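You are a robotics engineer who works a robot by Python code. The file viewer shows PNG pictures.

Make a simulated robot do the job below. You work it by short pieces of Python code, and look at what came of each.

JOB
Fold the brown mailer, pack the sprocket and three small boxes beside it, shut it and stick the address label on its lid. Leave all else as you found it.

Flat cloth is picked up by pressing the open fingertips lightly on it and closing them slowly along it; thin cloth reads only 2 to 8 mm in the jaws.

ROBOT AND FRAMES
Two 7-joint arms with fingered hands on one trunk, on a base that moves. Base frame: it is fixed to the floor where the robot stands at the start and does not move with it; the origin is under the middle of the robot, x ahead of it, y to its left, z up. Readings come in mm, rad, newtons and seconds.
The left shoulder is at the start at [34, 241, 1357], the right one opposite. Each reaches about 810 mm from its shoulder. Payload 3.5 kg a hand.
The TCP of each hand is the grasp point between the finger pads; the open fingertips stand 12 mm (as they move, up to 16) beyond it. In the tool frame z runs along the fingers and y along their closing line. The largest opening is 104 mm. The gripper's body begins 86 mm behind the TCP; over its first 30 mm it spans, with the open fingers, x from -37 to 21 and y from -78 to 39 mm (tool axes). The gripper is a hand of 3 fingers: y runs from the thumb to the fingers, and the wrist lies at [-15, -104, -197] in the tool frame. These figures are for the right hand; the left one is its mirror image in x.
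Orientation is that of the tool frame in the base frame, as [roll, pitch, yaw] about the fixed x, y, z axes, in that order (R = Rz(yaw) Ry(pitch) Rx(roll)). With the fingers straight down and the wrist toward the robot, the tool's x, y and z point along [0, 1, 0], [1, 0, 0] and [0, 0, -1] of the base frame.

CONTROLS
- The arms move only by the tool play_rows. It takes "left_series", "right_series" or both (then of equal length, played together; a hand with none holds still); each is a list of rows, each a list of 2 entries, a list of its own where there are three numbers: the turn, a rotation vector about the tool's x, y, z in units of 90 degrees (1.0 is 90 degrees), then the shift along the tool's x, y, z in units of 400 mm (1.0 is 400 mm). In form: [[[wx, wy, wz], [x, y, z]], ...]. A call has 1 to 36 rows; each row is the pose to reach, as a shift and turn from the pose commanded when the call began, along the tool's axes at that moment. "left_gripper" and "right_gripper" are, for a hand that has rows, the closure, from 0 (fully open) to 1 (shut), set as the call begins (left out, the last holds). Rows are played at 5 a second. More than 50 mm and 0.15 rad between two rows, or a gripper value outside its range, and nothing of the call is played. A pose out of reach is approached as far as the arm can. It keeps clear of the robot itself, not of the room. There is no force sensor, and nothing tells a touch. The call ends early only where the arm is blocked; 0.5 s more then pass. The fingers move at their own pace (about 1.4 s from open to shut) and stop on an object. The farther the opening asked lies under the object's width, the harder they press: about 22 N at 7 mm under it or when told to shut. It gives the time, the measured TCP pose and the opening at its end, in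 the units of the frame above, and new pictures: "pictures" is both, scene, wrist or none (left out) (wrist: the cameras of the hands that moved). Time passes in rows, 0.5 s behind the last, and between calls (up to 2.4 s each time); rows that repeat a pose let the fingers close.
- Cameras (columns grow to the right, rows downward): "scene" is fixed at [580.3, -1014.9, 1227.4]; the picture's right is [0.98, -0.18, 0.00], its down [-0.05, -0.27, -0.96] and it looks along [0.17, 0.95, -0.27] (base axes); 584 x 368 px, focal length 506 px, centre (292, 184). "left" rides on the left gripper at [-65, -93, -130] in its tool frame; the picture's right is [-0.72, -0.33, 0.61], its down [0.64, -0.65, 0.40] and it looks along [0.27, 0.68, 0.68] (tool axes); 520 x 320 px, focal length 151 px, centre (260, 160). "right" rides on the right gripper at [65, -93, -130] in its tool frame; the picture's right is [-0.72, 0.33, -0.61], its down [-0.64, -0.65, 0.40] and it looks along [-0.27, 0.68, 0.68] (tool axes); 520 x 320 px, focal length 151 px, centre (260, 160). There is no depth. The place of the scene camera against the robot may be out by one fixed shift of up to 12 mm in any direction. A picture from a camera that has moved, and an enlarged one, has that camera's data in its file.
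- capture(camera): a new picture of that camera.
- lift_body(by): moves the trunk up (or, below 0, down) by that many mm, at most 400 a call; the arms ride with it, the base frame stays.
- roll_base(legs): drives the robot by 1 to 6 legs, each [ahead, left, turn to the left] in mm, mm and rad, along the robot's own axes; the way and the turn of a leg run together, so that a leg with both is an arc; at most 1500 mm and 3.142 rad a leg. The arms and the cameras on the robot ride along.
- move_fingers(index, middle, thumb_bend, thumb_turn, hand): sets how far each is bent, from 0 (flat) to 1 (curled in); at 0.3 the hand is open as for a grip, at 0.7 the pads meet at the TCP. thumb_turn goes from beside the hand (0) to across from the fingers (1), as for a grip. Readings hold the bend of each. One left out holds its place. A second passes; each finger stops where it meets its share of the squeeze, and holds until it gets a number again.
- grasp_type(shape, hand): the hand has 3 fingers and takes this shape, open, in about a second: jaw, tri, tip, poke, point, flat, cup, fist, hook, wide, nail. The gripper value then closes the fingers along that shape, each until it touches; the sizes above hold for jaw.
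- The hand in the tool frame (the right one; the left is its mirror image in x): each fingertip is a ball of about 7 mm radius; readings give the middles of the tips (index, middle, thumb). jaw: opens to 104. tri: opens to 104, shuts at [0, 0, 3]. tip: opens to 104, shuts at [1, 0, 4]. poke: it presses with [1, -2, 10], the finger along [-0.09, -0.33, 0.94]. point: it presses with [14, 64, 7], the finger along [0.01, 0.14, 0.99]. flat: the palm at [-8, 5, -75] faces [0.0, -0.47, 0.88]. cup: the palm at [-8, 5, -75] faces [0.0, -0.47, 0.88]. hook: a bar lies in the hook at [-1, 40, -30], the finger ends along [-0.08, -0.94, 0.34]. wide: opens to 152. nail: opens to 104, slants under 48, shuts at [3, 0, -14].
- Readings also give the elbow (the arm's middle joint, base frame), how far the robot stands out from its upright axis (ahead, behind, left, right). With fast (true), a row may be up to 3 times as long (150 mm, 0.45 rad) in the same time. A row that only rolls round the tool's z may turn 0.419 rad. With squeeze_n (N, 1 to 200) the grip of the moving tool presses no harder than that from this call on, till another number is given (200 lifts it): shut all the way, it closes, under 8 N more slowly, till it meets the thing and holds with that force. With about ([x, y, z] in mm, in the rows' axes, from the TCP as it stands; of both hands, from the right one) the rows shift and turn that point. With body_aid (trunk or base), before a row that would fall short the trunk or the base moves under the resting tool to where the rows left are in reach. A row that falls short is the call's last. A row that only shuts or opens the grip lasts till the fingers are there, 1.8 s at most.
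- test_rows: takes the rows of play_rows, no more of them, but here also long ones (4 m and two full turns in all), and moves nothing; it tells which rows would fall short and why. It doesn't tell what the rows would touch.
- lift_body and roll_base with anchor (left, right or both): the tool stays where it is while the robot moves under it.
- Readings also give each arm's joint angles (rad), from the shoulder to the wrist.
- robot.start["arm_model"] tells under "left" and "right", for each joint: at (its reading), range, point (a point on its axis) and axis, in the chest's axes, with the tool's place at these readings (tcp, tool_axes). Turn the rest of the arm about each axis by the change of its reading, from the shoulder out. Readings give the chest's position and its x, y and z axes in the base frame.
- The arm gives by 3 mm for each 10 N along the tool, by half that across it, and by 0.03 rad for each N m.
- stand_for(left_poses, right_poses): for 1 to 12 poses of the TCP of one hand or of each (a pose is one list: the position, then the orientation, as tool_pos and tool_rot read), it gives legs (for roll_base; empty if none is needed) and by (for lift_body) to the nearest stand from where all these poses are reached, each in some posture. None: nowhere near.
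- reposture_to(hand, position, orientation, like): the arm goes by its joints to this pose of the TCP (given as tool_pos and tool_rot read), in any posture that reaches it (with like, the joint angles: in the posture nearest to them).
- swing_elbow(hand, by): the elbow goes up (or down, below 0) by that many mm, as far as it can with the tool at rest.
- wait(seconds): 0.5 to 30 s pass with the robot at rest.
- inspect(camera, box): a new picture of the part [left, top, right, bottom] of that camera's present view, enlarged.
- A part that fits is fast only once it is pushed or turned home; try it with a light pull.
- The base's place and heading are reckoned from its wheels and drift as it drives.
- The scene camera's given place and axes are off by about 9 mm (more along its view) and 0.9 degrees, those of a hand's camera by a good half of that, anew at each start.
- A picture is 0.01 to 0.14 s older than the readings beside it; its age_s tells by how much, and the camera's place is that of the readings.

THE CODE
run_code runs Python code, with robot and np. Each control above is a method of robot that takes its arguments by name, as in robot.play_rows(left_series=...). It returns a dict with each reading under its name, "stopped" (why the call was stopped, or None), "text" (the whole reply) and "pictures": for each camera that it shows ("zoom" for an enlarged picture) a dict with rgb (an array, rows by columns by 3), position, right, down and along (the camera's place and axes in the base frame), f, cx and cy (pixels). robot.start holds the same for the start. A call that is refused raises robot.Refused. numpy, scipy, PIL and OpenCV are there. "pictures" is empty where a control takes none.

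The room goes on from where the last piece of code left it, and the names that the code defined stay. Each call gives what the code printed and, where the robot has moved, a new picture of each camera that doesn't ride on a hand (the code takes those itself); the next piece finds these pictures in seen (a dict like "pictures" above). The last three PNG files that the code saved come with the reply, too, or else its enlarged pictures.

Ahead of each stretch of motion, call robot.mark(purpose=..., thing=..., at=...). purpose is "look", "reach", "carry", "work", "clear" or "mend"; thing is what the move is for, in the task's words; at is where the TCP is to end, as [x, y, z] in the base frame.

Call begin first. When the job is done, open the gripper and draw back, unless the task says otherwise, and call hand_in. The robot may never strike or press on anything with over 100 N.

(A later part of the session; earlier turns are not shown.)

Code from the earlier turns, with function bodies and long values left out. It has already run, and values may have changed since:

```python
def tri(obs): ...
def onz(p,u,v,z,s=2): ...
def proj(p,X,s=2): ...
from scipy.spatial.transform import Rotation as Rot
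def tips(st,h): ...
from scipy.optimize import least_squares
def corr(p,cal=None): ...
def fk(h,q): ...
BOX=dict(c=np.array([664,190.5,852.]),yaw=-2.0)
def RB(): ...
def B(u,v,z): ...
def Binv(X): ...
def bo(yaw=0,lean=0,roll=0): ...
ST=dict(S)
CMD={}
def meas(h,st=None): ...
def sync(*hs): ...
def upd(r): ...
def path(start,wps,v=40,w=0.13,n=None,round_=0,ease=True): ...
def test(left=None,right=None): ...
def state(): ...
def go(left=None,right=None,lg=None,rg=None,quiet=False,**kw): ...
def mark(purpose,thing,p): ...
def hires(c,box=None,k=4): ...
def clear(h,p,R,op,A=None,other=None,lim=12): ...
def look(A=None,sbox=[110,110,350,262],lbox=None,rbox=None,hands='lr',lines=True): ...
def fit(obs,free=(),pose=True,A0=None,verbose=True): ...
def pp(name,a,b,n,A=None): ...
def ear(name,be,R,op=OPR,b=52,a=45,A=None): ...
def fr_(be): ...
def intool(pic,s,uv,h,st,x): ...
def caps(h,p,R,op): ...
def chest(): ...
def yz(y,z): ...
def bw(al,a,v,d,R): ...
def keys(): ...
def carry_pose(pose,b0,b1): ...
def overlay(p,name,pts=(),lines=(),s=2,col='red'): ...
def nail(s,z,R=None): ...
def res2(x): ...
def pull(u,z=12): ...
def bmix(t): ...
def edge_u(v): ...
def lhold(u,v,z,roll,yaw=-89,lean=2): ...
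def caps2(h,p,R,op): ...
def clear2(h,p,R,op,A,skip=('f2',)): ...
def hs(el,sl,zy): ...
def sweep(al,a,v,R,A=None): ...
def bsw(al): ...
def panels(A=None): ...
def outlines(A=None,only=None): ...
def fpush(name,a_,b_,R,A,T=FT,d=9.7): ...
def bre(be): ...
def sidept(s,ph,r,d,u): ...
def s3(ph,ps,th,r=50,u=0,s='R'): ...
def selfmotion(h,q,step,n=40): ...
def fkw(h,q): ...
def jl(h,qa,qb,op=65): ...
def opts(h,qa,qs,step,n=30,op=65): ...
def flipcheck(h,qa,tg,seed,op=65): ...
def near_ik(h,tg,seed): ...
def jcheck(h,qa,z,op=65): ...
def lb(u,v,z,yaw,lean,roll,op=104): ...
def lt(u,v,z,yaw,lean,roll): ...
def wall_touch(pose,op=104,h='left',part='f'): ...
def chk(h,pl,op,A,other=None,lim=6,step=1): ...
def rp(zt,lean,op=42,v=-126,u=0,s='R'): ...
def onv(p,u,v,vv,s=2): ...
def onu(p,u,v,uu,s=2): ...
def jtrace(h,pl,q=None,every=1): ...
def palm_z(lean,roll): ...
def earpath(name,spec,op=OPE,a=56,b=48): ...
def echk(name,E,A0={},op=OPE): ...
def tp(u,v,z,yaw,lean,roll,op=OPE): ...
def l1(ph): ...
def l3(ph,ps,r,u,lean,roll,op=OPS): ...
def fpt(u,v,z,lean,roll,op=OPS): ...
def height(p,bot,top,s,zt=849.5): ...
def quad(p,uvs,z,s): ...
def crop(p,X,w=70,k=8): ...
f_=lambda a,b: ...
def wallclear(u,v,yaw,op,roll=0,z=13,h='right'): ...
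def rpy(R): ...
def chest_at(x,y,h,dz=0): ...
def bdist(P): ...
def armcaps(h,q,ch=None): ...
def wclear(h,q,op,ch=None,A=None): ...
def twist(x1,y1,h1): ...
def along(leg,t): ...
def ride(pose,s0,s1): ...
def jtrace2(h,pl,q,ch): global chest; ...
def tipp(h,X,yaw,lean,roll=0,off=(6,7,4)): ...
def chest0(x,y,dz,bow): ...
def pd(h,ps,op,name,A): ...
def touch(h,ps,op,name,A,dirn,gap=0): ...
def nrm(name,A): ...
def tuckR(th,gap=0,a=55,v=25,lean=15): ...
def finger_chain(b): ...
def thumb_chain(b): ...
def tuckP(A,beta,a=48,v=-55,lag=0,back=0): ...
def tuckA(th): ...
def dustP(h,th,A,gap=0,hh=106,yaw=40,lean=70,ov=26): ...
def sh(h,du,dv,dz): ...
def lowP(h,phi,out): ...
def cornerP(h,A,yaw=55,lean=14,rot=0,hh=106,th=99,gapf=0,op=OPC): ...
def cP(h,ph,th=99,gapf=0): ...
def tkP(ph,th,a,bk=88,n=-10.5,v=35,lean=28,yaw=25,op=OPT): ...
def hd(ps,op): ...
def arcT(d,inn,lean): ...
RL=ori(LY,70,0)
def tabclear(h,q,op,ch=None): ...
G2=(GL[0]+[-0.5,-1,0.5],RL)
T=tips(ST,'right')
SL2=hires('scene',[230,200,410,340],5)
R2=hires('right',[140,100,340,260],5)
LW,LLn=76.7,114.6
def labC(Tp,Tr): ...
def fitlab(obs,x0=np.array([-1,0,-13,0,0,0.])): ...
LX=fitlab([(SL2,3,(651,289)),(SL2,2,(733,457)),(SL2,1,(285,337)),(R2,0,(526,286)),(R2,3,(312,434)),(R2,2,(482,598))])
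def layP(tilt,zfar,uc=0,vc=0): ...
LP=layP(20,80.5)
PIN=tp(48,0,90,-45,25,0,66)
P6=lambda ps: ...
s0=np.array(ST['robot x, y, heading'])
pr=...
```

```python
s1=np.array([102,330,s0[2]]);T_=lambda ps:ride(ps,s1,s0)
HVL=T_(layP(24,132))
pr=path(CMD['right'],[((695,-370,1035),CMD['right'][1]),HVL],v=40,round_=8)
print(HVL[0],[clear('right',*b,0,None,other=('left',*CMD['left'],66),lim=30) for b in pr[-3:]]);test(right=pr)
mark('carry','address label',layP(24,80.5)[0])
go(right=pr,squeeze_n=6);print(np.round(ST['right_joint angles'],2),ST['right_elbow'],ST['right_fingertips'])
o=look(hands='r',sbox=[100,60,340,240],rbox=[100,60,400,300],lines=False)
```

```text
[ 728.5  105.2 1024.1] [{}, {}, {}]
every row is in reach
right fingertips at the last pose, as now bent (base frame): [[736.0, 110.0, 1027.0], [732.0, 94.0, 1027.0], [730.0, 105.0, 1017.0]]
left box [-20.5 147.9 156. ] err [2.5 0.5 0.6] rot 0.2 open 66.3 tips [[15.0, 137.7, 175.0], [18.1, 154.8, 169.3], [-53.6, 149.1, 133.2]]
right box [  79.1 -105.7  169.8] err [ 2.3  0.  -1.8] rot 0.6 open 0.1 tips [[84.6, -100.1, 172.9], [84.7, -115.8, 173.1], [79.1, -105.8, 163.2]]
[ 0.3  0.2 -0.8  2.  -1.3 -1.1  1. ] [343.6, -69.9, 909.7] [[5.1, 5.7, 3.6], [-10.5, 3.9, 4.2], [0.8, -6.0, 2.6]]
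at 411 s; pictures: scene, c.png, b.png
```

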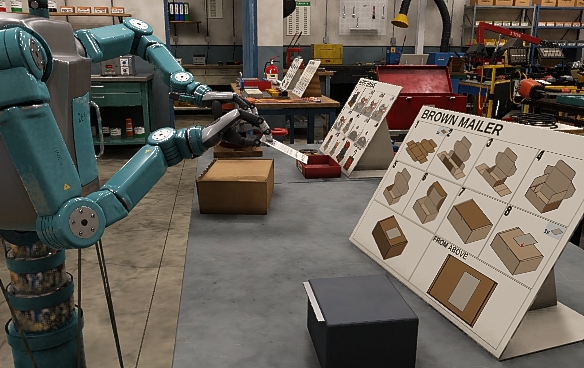

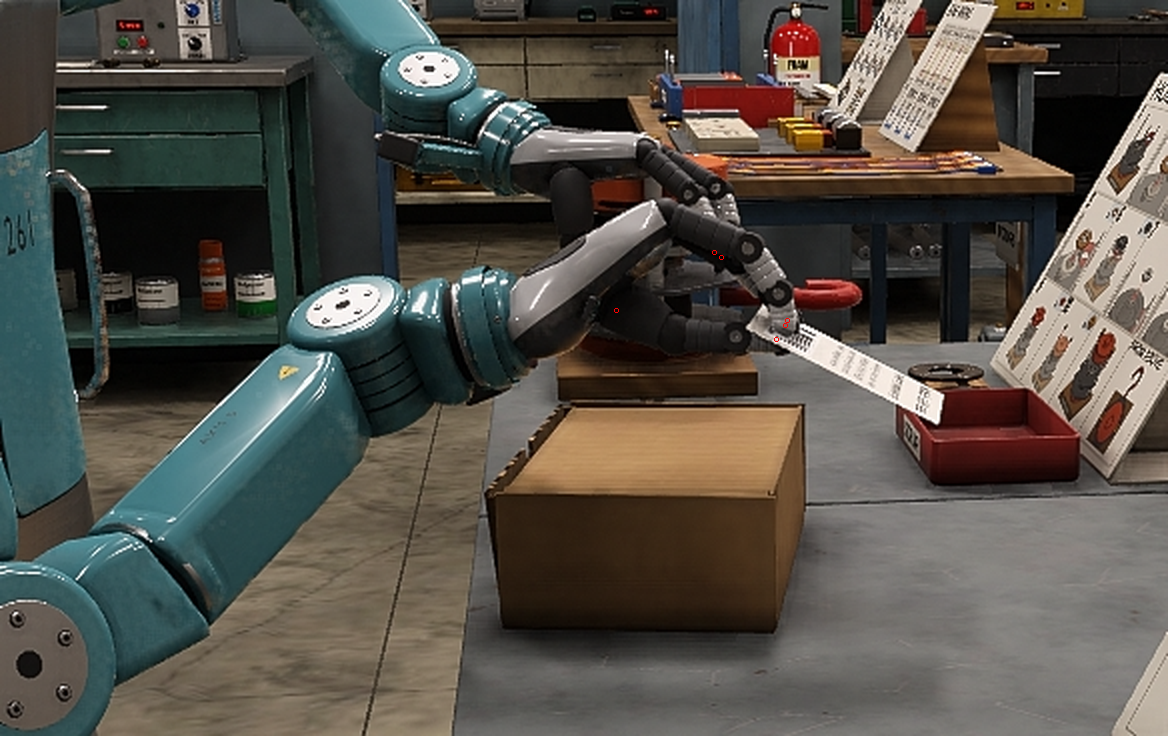

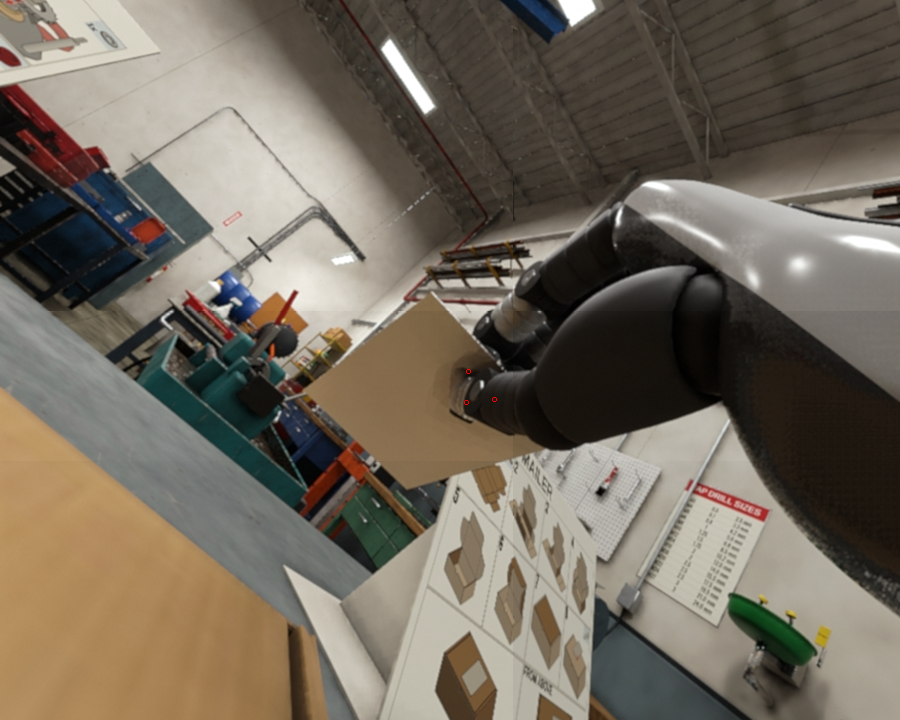

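```python
d=Rot.from_euler('z',-s0[2]).apply([s1[0]-s0[0],s1[1]-s0[1],0])
r=upd(robot.roll_base(legs=[[float(d[0]),float(d[1]),0.0]]));sync();state();print(ST['robot x, y, heading'])
T=list(tips(ST,'right'))+list(tips(ST,'left'))
p,R=meas('right');C=p+labC(LX[:3],Rot.from_rotvec(np.radians(LX[3:])).as_matrix())@R.T
Ls=[list(C)+[C[0]],[B(*x) for x in((78,-107,79),(78,107,79),(-77,107,79),(-77,-107,79),(78,-107,79))]]
S1=hires('scene',[175,110,295,225],6);overlay(corr(S1),'c.png',T,Ls,s=1)
L1=hires('left',[220,60,520,320],4);overlay(corr(L1),'a.png',T,Ls,s=1)
R2=hires('right',[100,120,340,320],5);overlay(corr(R2),'b.png',T,Ls,s=1)
```

```text
left box [-135.6  256.8  155.1] err [0. 0. 0.] rot 0.0 open 66.3 tips [[-100.0, 246.6, 174.1], [-97.0, 263.7, 168.4], [-168.6, 257.8, 132.2]]
right box [-34.8   4.8 170.4] err [0. 0. 0.] rot 0.0 open 0.1 tips [[-29.3, 10.5, 173.5], [-29.1, -5.2, 173.7], [-34.8, 4.7, 163.8]]
[104.5, 326.7, 0.032]
at 413 s; pictures: scene, c.png, a.png, b.png
```

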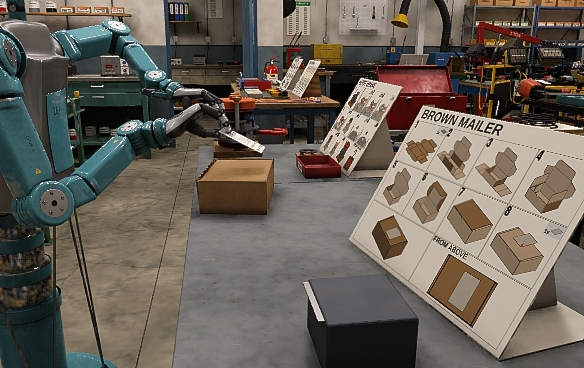

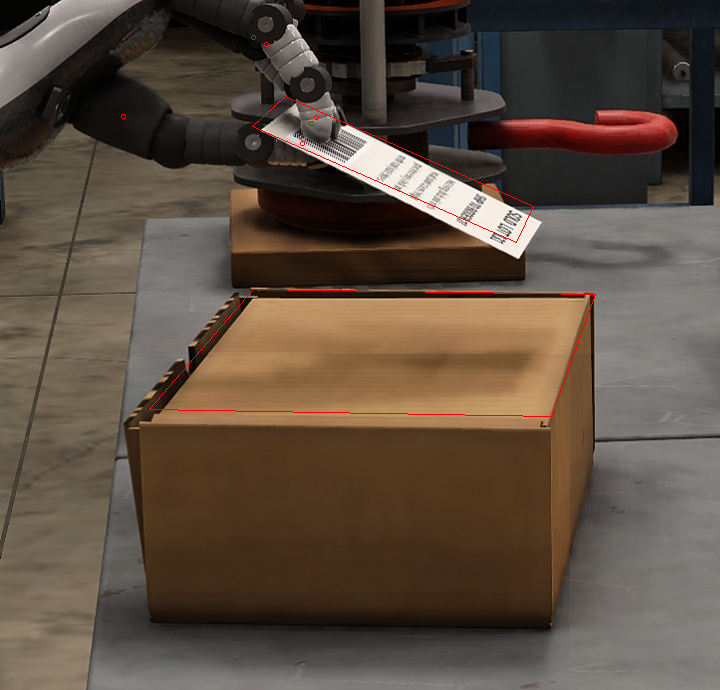

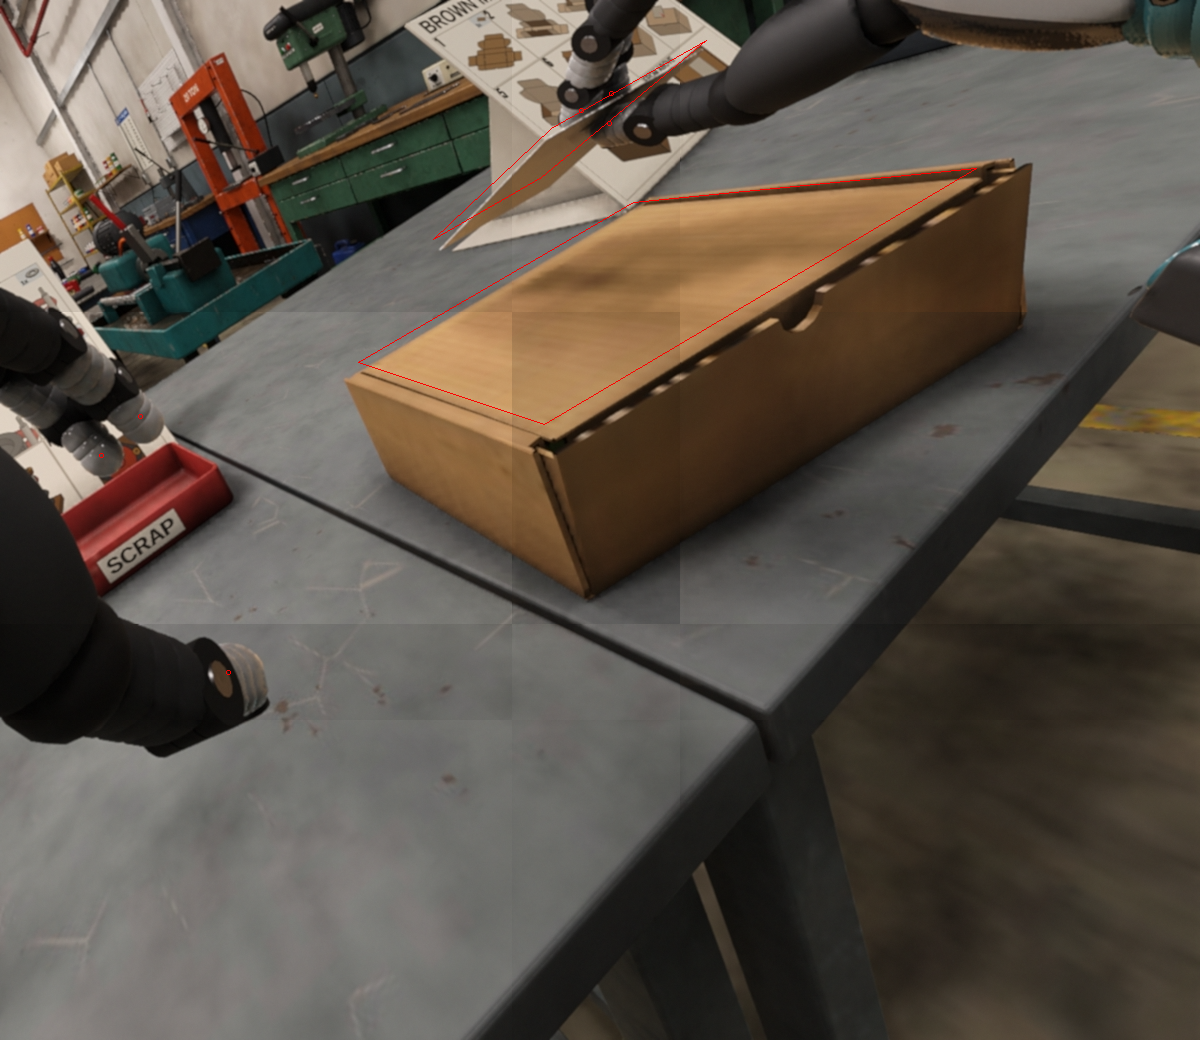

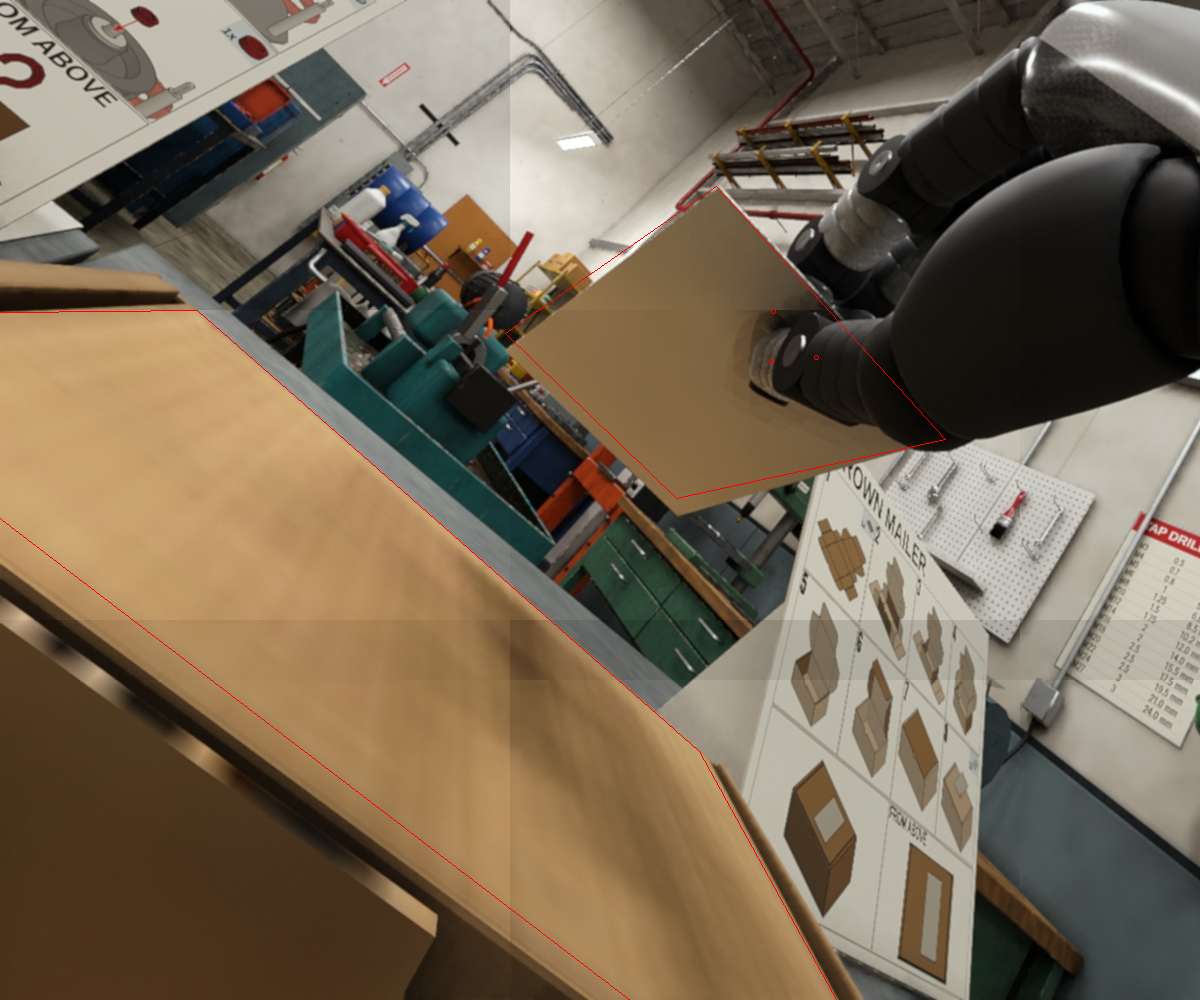

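```python
LX=fitlab([(S1,3,(543,222)),(S1,2,(518,259)),(S1,1,(260,132)),(R2,0,(718,186)),(R2,3,(510,343)),(R2,2,(679,515)),(L1,3,(440,250))],LX)
Bs=BOX['c'].copy(),BOX['yaw']
obs=[(S1,1,'SR',-2,-78,-3,(149,623)),(S1,1,'SR',-2,78,-3,(549,629)),(S1,1,'SR',77,-78,-3,(139,425)),(S1,1,'SR',77,78,-3,(550,429)),(S1,1,'SL',77,-78,-3,(595,296)),
(L1,1,'SL',77,-78,-3,(345,380)),(L1,1,'SL',77,78,-3,(535,448)),(L1,1,'F',77.5,-114,-3,(555,455)),(L1,1,'F',77.5,114,-3,(1031,164)),(L1,1,'SL',-2,-78,-3,(389,477)),(L1,1,'SL',-2,78,-3,(586,597))]
A2=fit(obs,free=['F'])
s=corr(S1);print('lid left-front',onv(s,258,298,107,1),'left-back',onv(s,588,298,107,1))
l=corr(L1);print('lid corners L',[onv(l,*q,107,1).round(1) for q in((545,440),(366,372))])
print('label far edge',[Binv(x).round(1) for x in (meas('right')[0]+labC(LX[:3],Rot.from_rotvec(np.radians(LX[3:])).as_matrix())@meas('right')[1].T)])
print([onv(s,543,222,42,1).round(1),onv(s,518,259,-35,1).round(1)])
```

```text
[ -2.    2.3 -11.    2.8   0.8   8.3] [-1.3 -1.6 -0.3 -1.  -0.3 -1.8 -1.2  1.6 -2.6  3.  -2.4  0.9 -1.4 -4.3]
box [675.5 227.5 852.5] -12.16 {'F': 84.8} res [-0.6 -1.1  0.1 -1.1 -0.2 -0.7 -0.9 -0.2 -3.  -1.9 -1.6 -1.7 -2.6  0.3  2.5 -3.4 -0.4 -2.3 -1.1 -0.8 -1.1  0.2]
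lid left-front [-71.1 107.   75.2] left-back [ 78.6 107.   77. ]
lid corners L [array([-69.8, 107. ,  70.3]), array([ 71.8, 107. ,  74.7])]
label far edge [array([-40.1,  41.4, 177.4]), array([-43. , -35.2, 176.8]), array([ 59.9, -38.8, 126.4]), array([ 62.8,  37.9, 127. ])]
[array([ 63.8,  42. , 124.5]), array([ 59.8, -35. , 124.5])]
at 413 s; pictures: none, as the robot has not moved
```

```python
BOX['c'][:2]=[676.5,227];BOX['yaw']=-12.6
LP=layP(35,80.5,uc=0.5)
pr=path(CMD['right'],[layP(34,92,uc=0.5),LP],v=16,w=.06);test(right=pr);print(len(pr),Binv(LP[0]),clear('right',*LP,14,None,lim=25))
mark('carry','address label',LP[0])
go(right=pr)
S1=hires('scene',[175,110,295,225],6);overlay(corr(S1),'c.png',[],[],s=1)
L1=hires('left',[260,60,480,240],5);overlay(corr(L1),'a.png',[],[],s=1)
R2=hires('right',[100,120,340,320],5);overlay(corr(R2),'b.png',[],[],s=1)
```

```text
every row is in reach
right fingertips at the last pose, as now bent (base frame): [[657.0, 240.0, 992.0], [653.0, 223.0, 993.0], [649.0, 234.0, 983.0]]
4 [-28.1   1.6 138.2] {}
left box [-132.3  257.3  155. ] err [ 0.   0.2 -0.1] rot 0.3 open 66.3 tips [[-96.9, 246.8, 174.0], [-93.6, 263.8, 168.3], [-165.4, 258.8, 132.1]]
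right box [-28.7   1.7 137.5] err [-0.5  0.2 -0.7] rot 0.3 open 0.1 tips [[-23.0, 7.6, 139.7], [-22.3, -8.1, 139.9], [-29.7, 1.6, 131.0]]
at 414 s; pictures: scene, c.png, a.png, b.png
```

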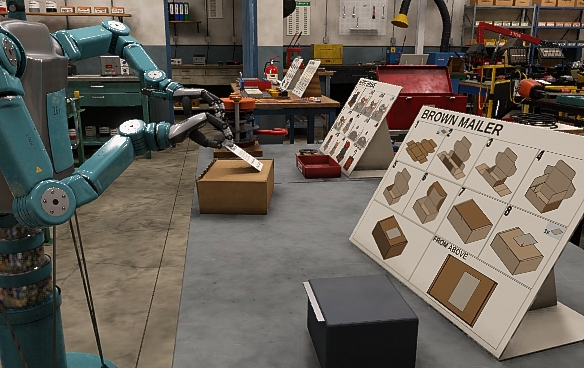

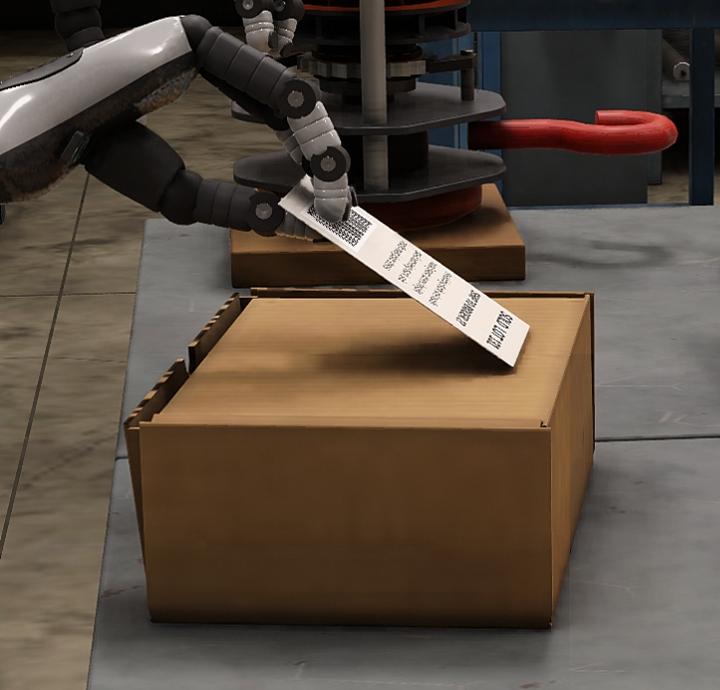

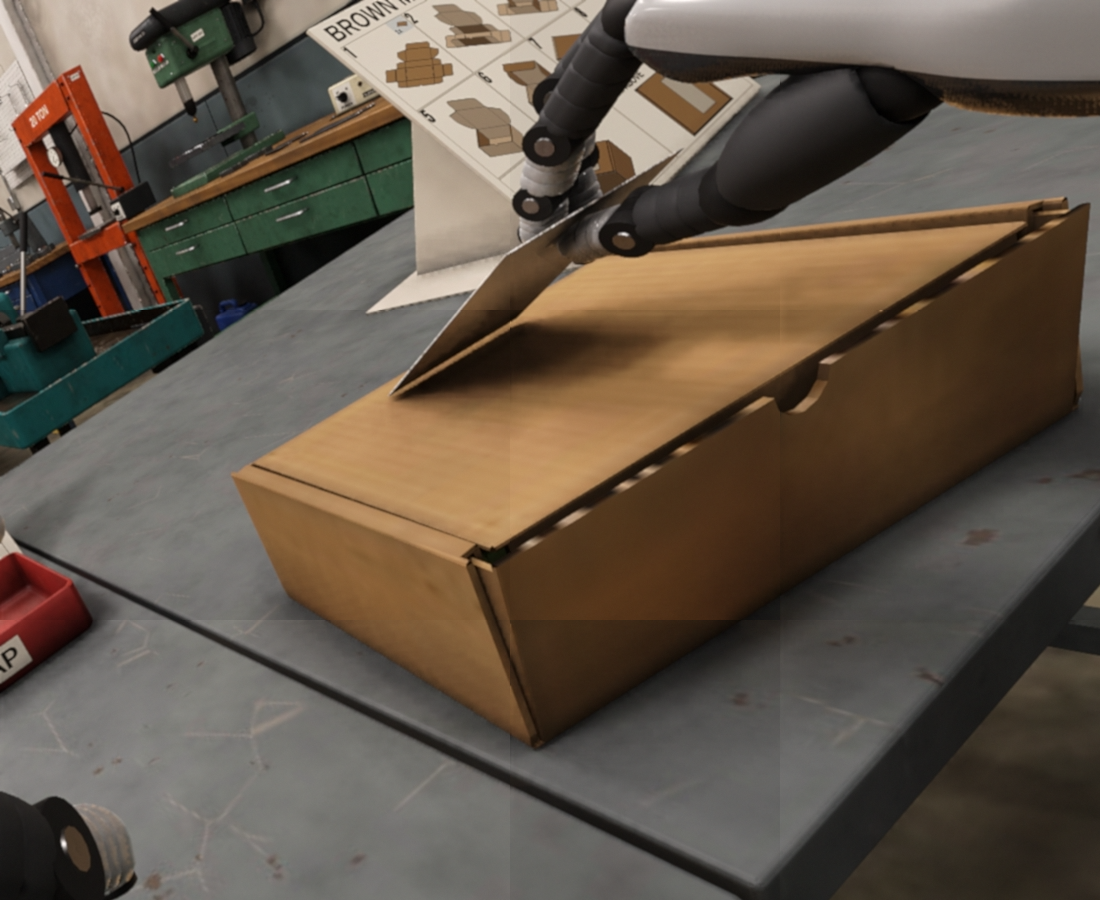

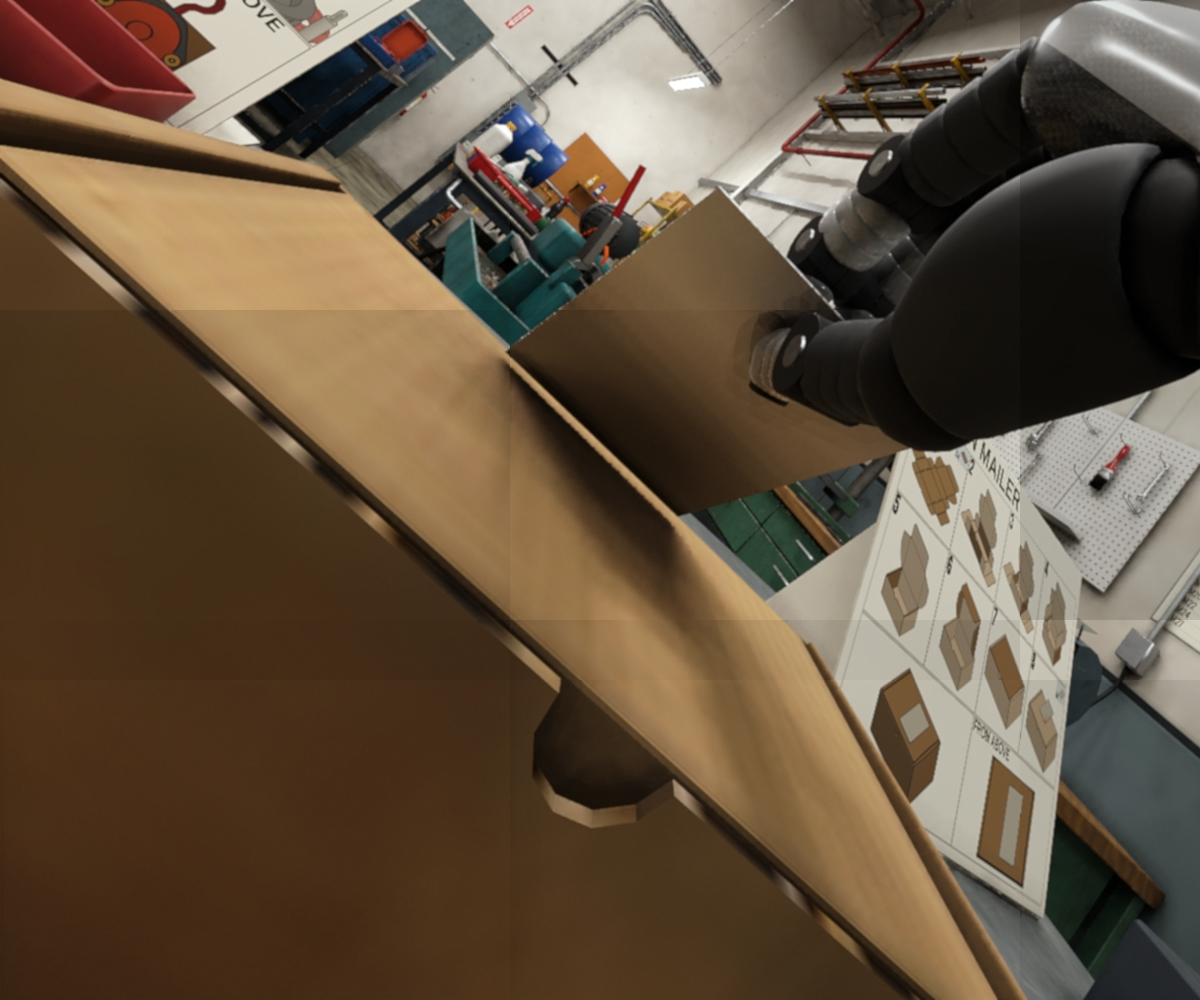

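```python
L2=(LP[0]-[0,0,3.5],LP[1])
go(right=[L2],quiet=True)
pr=[L2]+[(L2[0]+RB()@np.array([du,0,dz]),L2[1]) for du,dz in((-2,-1),(-7,-3),(-14,-6),(-22,-9),(-31,-10),(-38,-10))]
print(clear('right',*pr[-1],18,None,lim=25))
mark('clear','address label',pr[-1][0])
go(right=pr,rg=1-18/104)
S1=hires('scene',[175,110,295,225],6);overlay(corr(S1),'c.png',[],[],s=1)
L1=hires('left',[260,60,480,240],5);overlay(corr(L1),'a.png',[],[],s=1)
R2=hires('right',[100,120,340,320],5);overlay(corr(R2),'b.png',[],[],s=1)
```

```text
{'F': ('t1', 19), 'lid': ('t2', 20), 'tuck': ('t1', 22)}
left box [-132.2  257.3  155. ] err [ 0.1  0.1 -0.1] rot 0.3 open 66.3 tips [[-96.8, 246.7, 174.0], [-93.5, 263.8, 168.2], [-165.3, 258.7, 132.2]]
right box [-66.3   0.9 124. ] err [-0.3 -0.7 -0.7] rot 0.3 open 18.7 tips [[-55.1, 9.1, 134.5], [-53.6, -7.1, 137.0], [-72.7, -1.3, 108.1]]
at 417 s; pictures: scene, c.png, a.png, b.png
```

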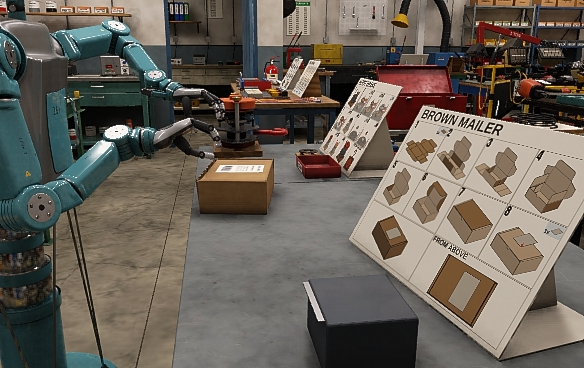

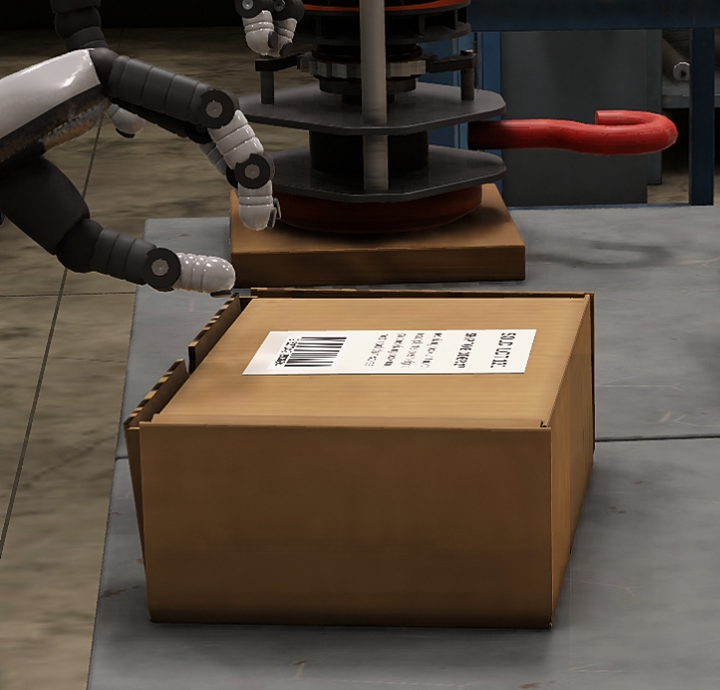

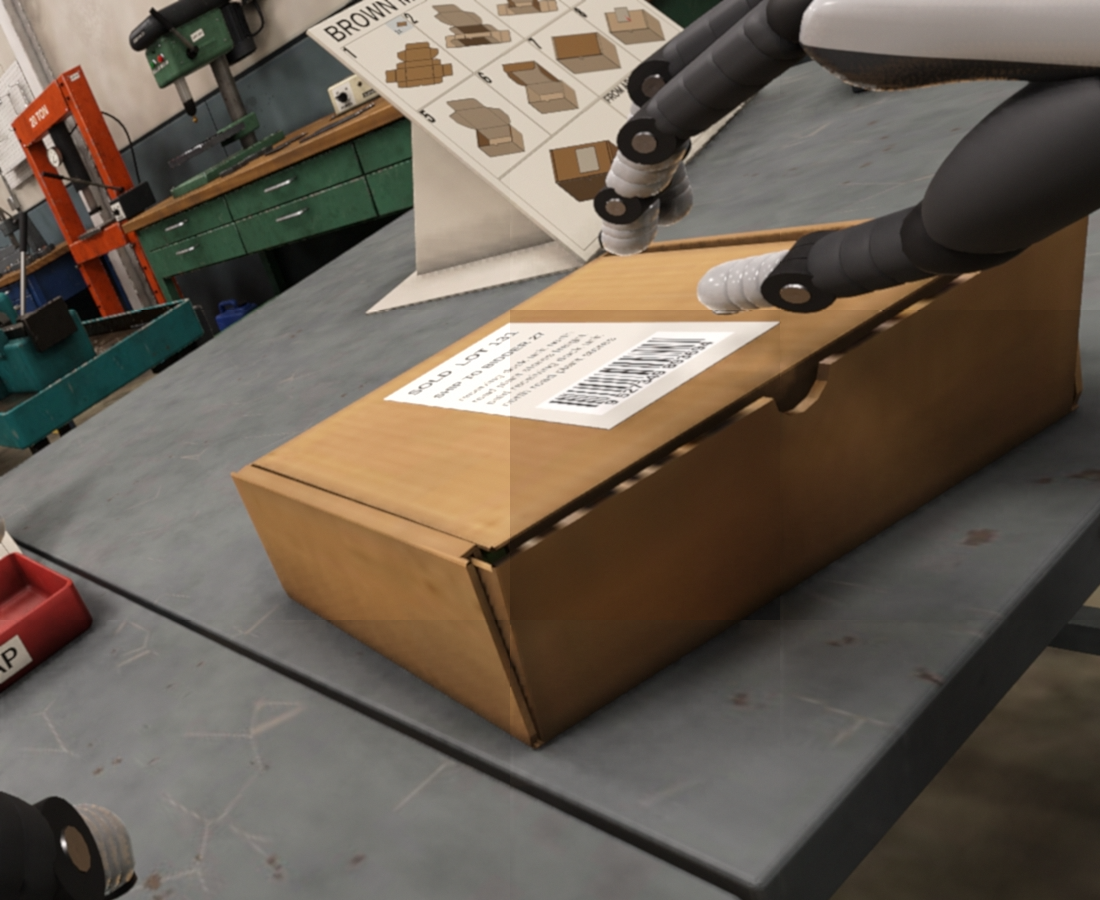

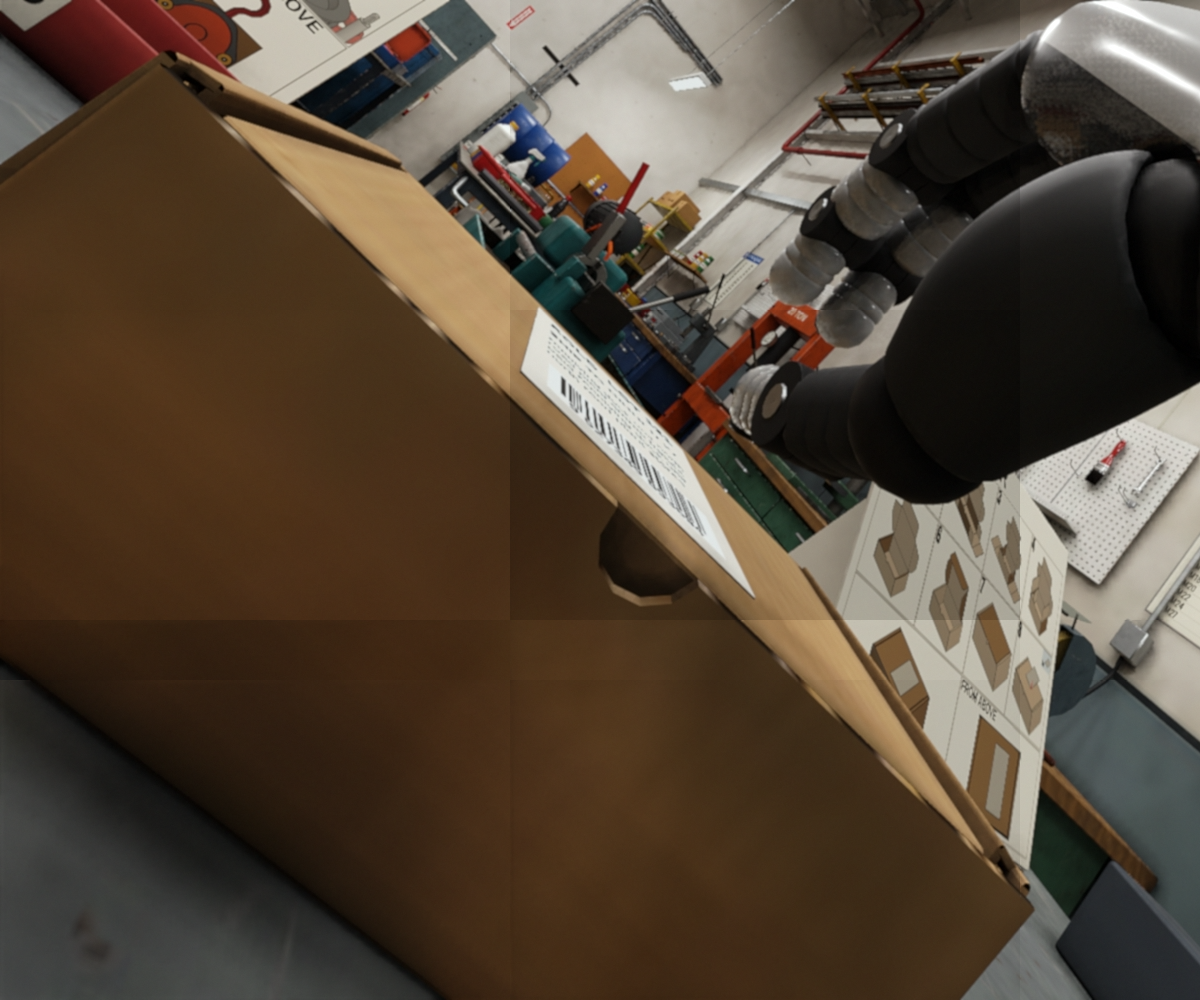

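```python
s=corr(S1);zb=BOX['c'][2]
Q=np.array([Binv(onz(s,*q,zb+z,1)) for q,z in(((270,331),75.5),((537,329),77.3),((524,373),77.3),((243,374),75.5))]);print(Q.round(1),Q.mean(0).round(1))
print([Binv(onz(s,*q,zb+z,1)).round(1) for q,z in(((253,299),75.2),((588,298),77.6))])
l=corr(L1)
Q2=np.array([Binv(onz(l,*q,zb+z,1)) for q,z in(((609,429),73),((384,399),75),((510,323),75),((779,322),73))]);print(Q2.round(1),Q2.mean(0).round(1))
print([Binv(onz(l,*q,zb+z,1)).round(1) for q,z in(((503,549),72.7),((254,464),75.3),((1026,223),72.7),((603,256),75.3))])
for n,a,b in(('nL',(270,331),(609,429)),('fL',(537,329),(384,399)),('fR',(524,373),(510,323)),('nR',(243,374),(779,322))):
    X,e=tri([(s,*a,1),(l,*b,1)]);print(n,Binv(X).round(1),e)
```

```text
[[-56.   41.   75.5]
 [ 59.3  44.2  77.3]
 [ 61.  -34.2  77.3]
 [-53.7 -35.5  75.5]] [ 2.6  3.9 76.4]
[array([-74.8, 104.5,  75.2]), array([ 76.9, 105.3,  77.6])]
[[-54.6  35.6  73. ]
 [ 60.3  39.   75. ]
 [ 62.4 -38.7  75. ]
 [-51.9 -42.1  73. ]] [ 4.  -1.6 74. ]
[array([-80. , 105.6,  72.7]), array([ 71.6, 108.8,  75.3]), array([ -75.3, -110.8,   72.7]), array([  75.4, -110.6,   75.3])]
nL [-56.3  38.2  75.4] [1.1, 1.1]
fL [58.9 40.5 77. ] [1.3, 1.3]
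fR [ 60.6 -36.4  76.9] [1.1, 1.1]
nR [-54.  -38.2  75.5] [1.0, 1.0]
at 417 s; pictures: none, as the robot has not moved
```

```python
Rp=bo(0,0,0)
P0=(B(2,3,108),Rp);P1=(B(2,3,92),Rp);P2_=(B(2,3,85.5),Rp)
pr=path(CMD['right'],[(B(-35,2,128),bo(0,28,0)),P0],v=30,round_=4)+[(B(2,3,98),Rp),(B(2,3,91),Rp),(B(2,3,87),Rp),P2_,P2_]
print([clear('right',*b,18,None,other=('left',*CMD['left'],66),lim=8) for b in pr[:-4]]);test(right=pr)
mark('work','press the address label onto the lid',P2_[0])
go(right=pr);print(np.round(ST['right_joint angles'],2))
S1=hires('scene',[175,110,295,225],6);overlay(corr(S1),'c.png',[],[],s=1)
R2=hires('right',[100,80,360,300],4);overlay(corr(R2),'b.png',[],[],s=1)
```

```text
[{}, {}, {}, {}, {}, {}, {}, {}, {}, {'lid': ('f', 6)}]
every row is in reach
right fingertips at the last pose, as now bent (base frame): [[696.0, 232.0, 933.0], [693.0, 215.0, 933.0], [663.0, 233.0, 934.0]]
left box [-132.7  257.1  155.2] err [-0.4  0.1  0.1] rot 0.2 open 66.3 tips [[-97.3, 246.6, 174.3], [-94.0, 263.6, 168.6], [-165.7, 258.6, 132.3]]
right box [ 2.5  3.3 88.2] err [0.6 0.2 2.7] rot 0.4 open 18.7 tips [[17.6, 9.7, 84.2], [17.5, -7.7, 83.5], [-14.4, 3.8, 85.1]]
[ 0.9  0.1 -0.6  1.7  0.  -1.8  0.8]
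at 421 s; pictures: scene, c.png, b.png
```

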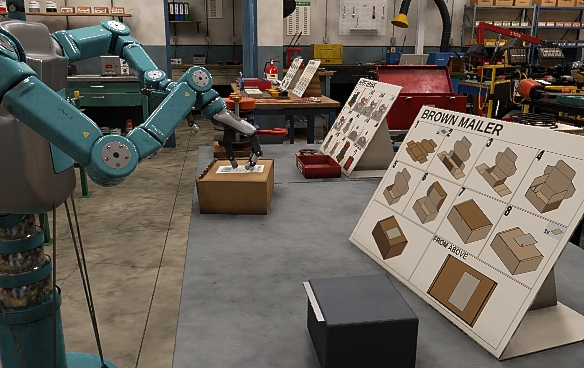

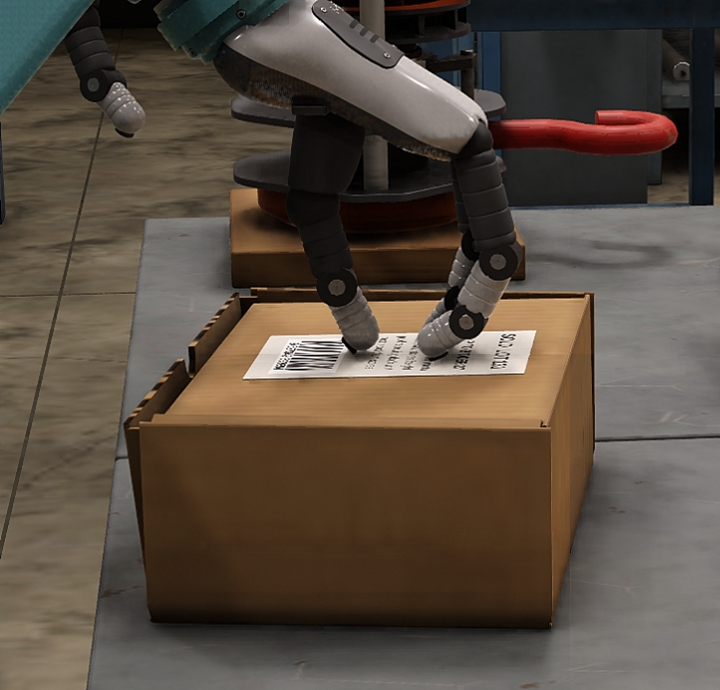

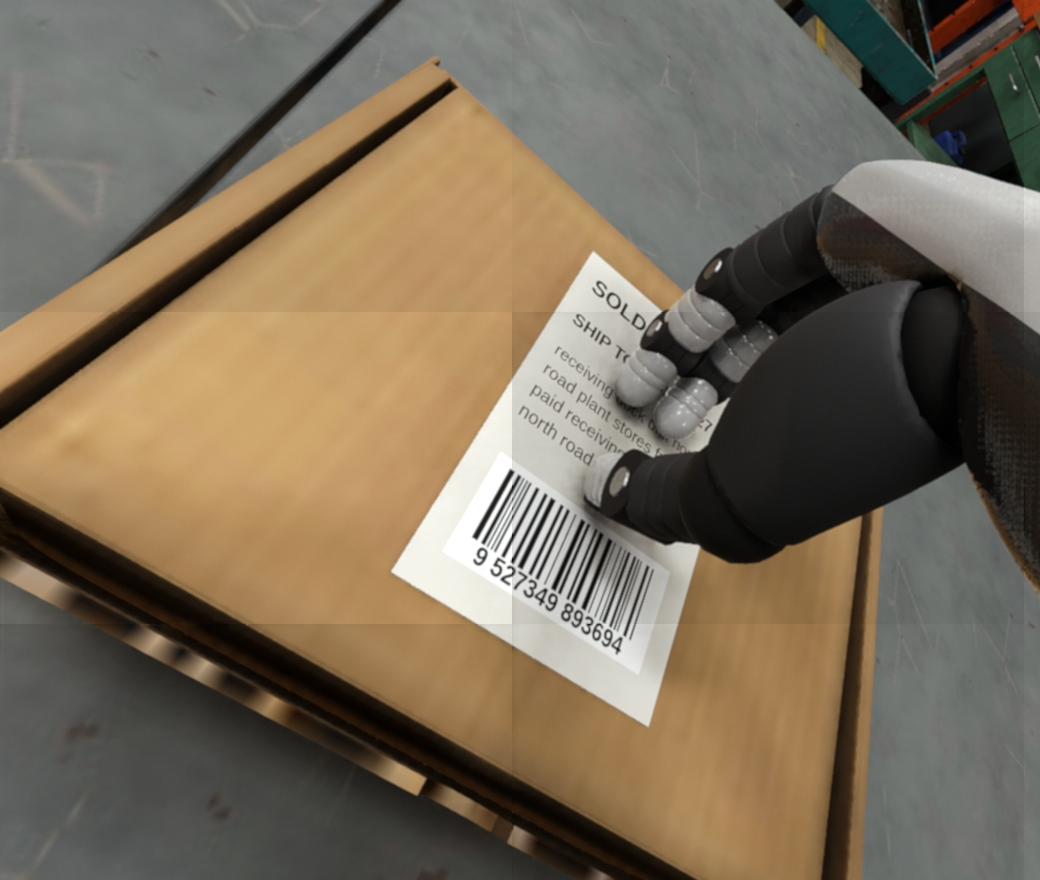

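```python
Rq=bo(0,2.5,0);W=lambda v,z:(B(2,v,z),Rq)
mark('work','press the address label onto the lid',W(-19,83.5)[0])
go(right=[W(5,93),W(14,99)],quiet=True)
go(right=[W(22,100),W(25,98),W(25,92),W(25,86.5),W(25,83.5),W(25,83.5)],rg=1-68/104)
go(right=[W(25,90),W(18,98),W(-8,99),W(-19,95),W(-19,87),W(-19,83.5),W(-19,83.5)])
S1=hires('scene',[175,110,295,225],6);overlay(corr(S1),'c.png',[],[],s=1)
R2=hires('right',[100,80,360,300],4);overlay(corr(R2),'b.png',[],[],s=1)
```

```text
left box [-132.7  257.2  155.2] err [-0.4  0.2  0.1] rot 0.2 open 66.3 tips [[-97.3, 246.7, 174.3], [-94.0, 263.7, 168.6], [-165.7, 258.7, 132.3]]
right box [ 3.1 26.1 88.4] err [1.3 0.8 4.9] rot 0.3 open 67.0 tips [[43.0, 31.6, 86.1], [44.3, 15.0, 86.6], [-38.0, 26.0, 83.5]]
left box [-132.8  257.2  155.1] err [-0.5  0.2  0. ] rot 0.2 open 66.3 tips [[-97.4, 246.7, 174.2], [-94.1, 263.7, 168.5], [-165.8, 258.7, 132.2]]
right box [  2.6 -20.   88.1] err [ 0.4 -1.1  4.6] rot 0.2 open 66.3 tips [[43.9, -14.3, 86.5], [43.8, -31.0, 86.3], [-40.5, -19.7, 83.3]]
at 425 s; pictures: scene, c.png, b.png
```

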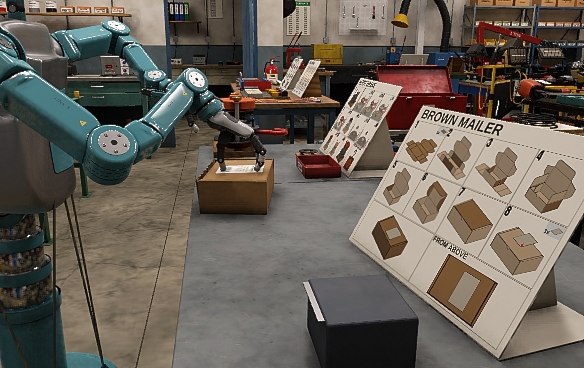

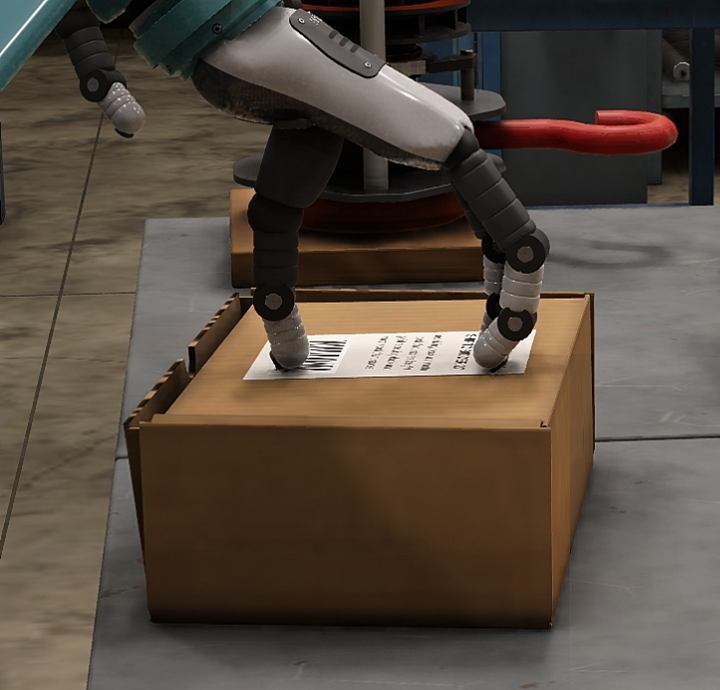

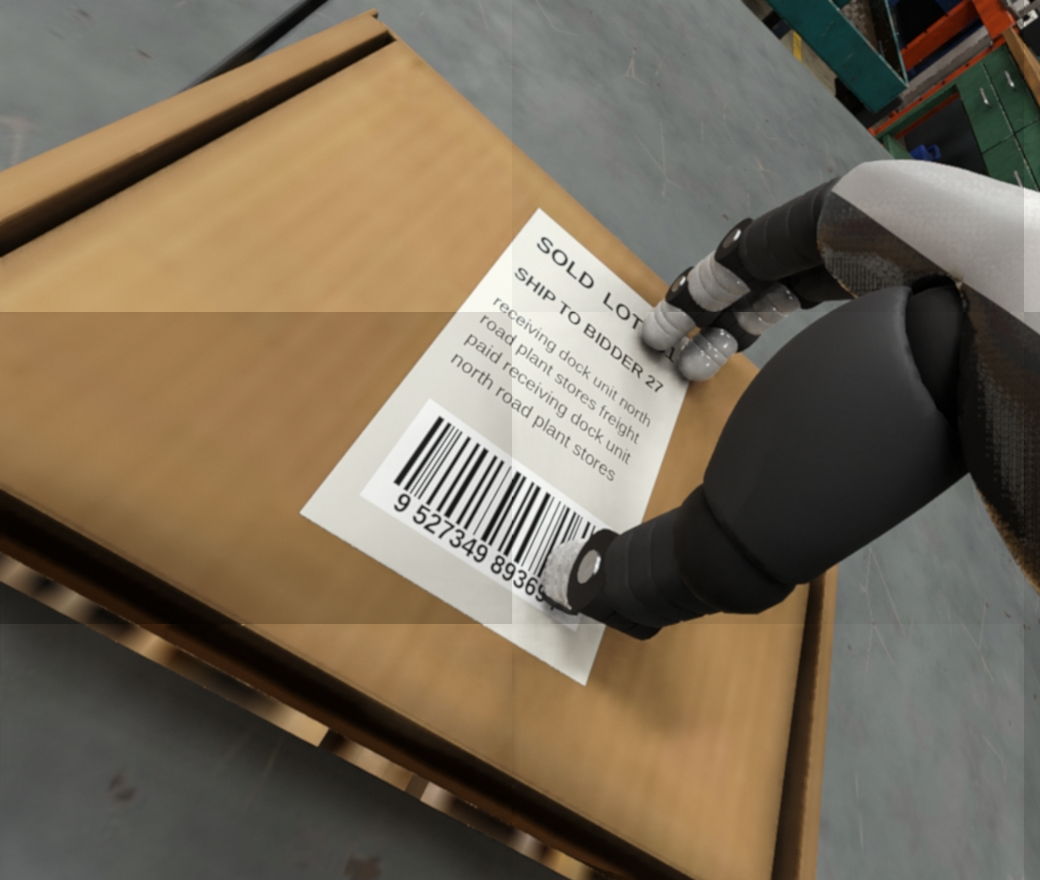

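```python
END=(B(-95,-120,205),bo(12,14,0))
go_=path(CMD['right'],[W(-19,112),END],v=35,round_=3);test(right=go_)
mark('clear','mailer',END[0])
go(right=go_[:2],quiet=True)
go(right=go_[2:],rg=0.0)
S1=hires('scene',[175,130,295,225],6);overlay(corr(S1),'c.png',[],[],s=1)
L1=hires('left',[260,60,500,240],5);overlay(corr(L1),'a.png',[],[],s=1)
R2=hires('right',[0,0,360,300],3);overlay(corr(R2),'b.png',[],[],s=1)
```

```text
every row is in reach
right fingertips at the last pose, as now bent (base frame): [[599.0, 136.0, 1063.0], [598.0, 119.0, 1063.0], [517.0, 131.0, 1044.0]]
left box [-132.3  257.3  154.9] err [ 0.   0.2 -0.2] rot 0.1 open 66.3 tips [[-96.9, 246.9, 173.9], [-93.6, 263.9, 168.2], [-165.4, 258.7, 132.0]]
right box [ -92.7 -118.5  204.7] err [ 2.6  1.  -0.3] rot 0.2 open 101.1 tips [[-39.0, -101.2, 215.1], [-32.9, -117.3, 214.5], [-148.7, -130.4, 189.4]]
at 427 s; pictures: scene, c.png, a.png, b.png
```

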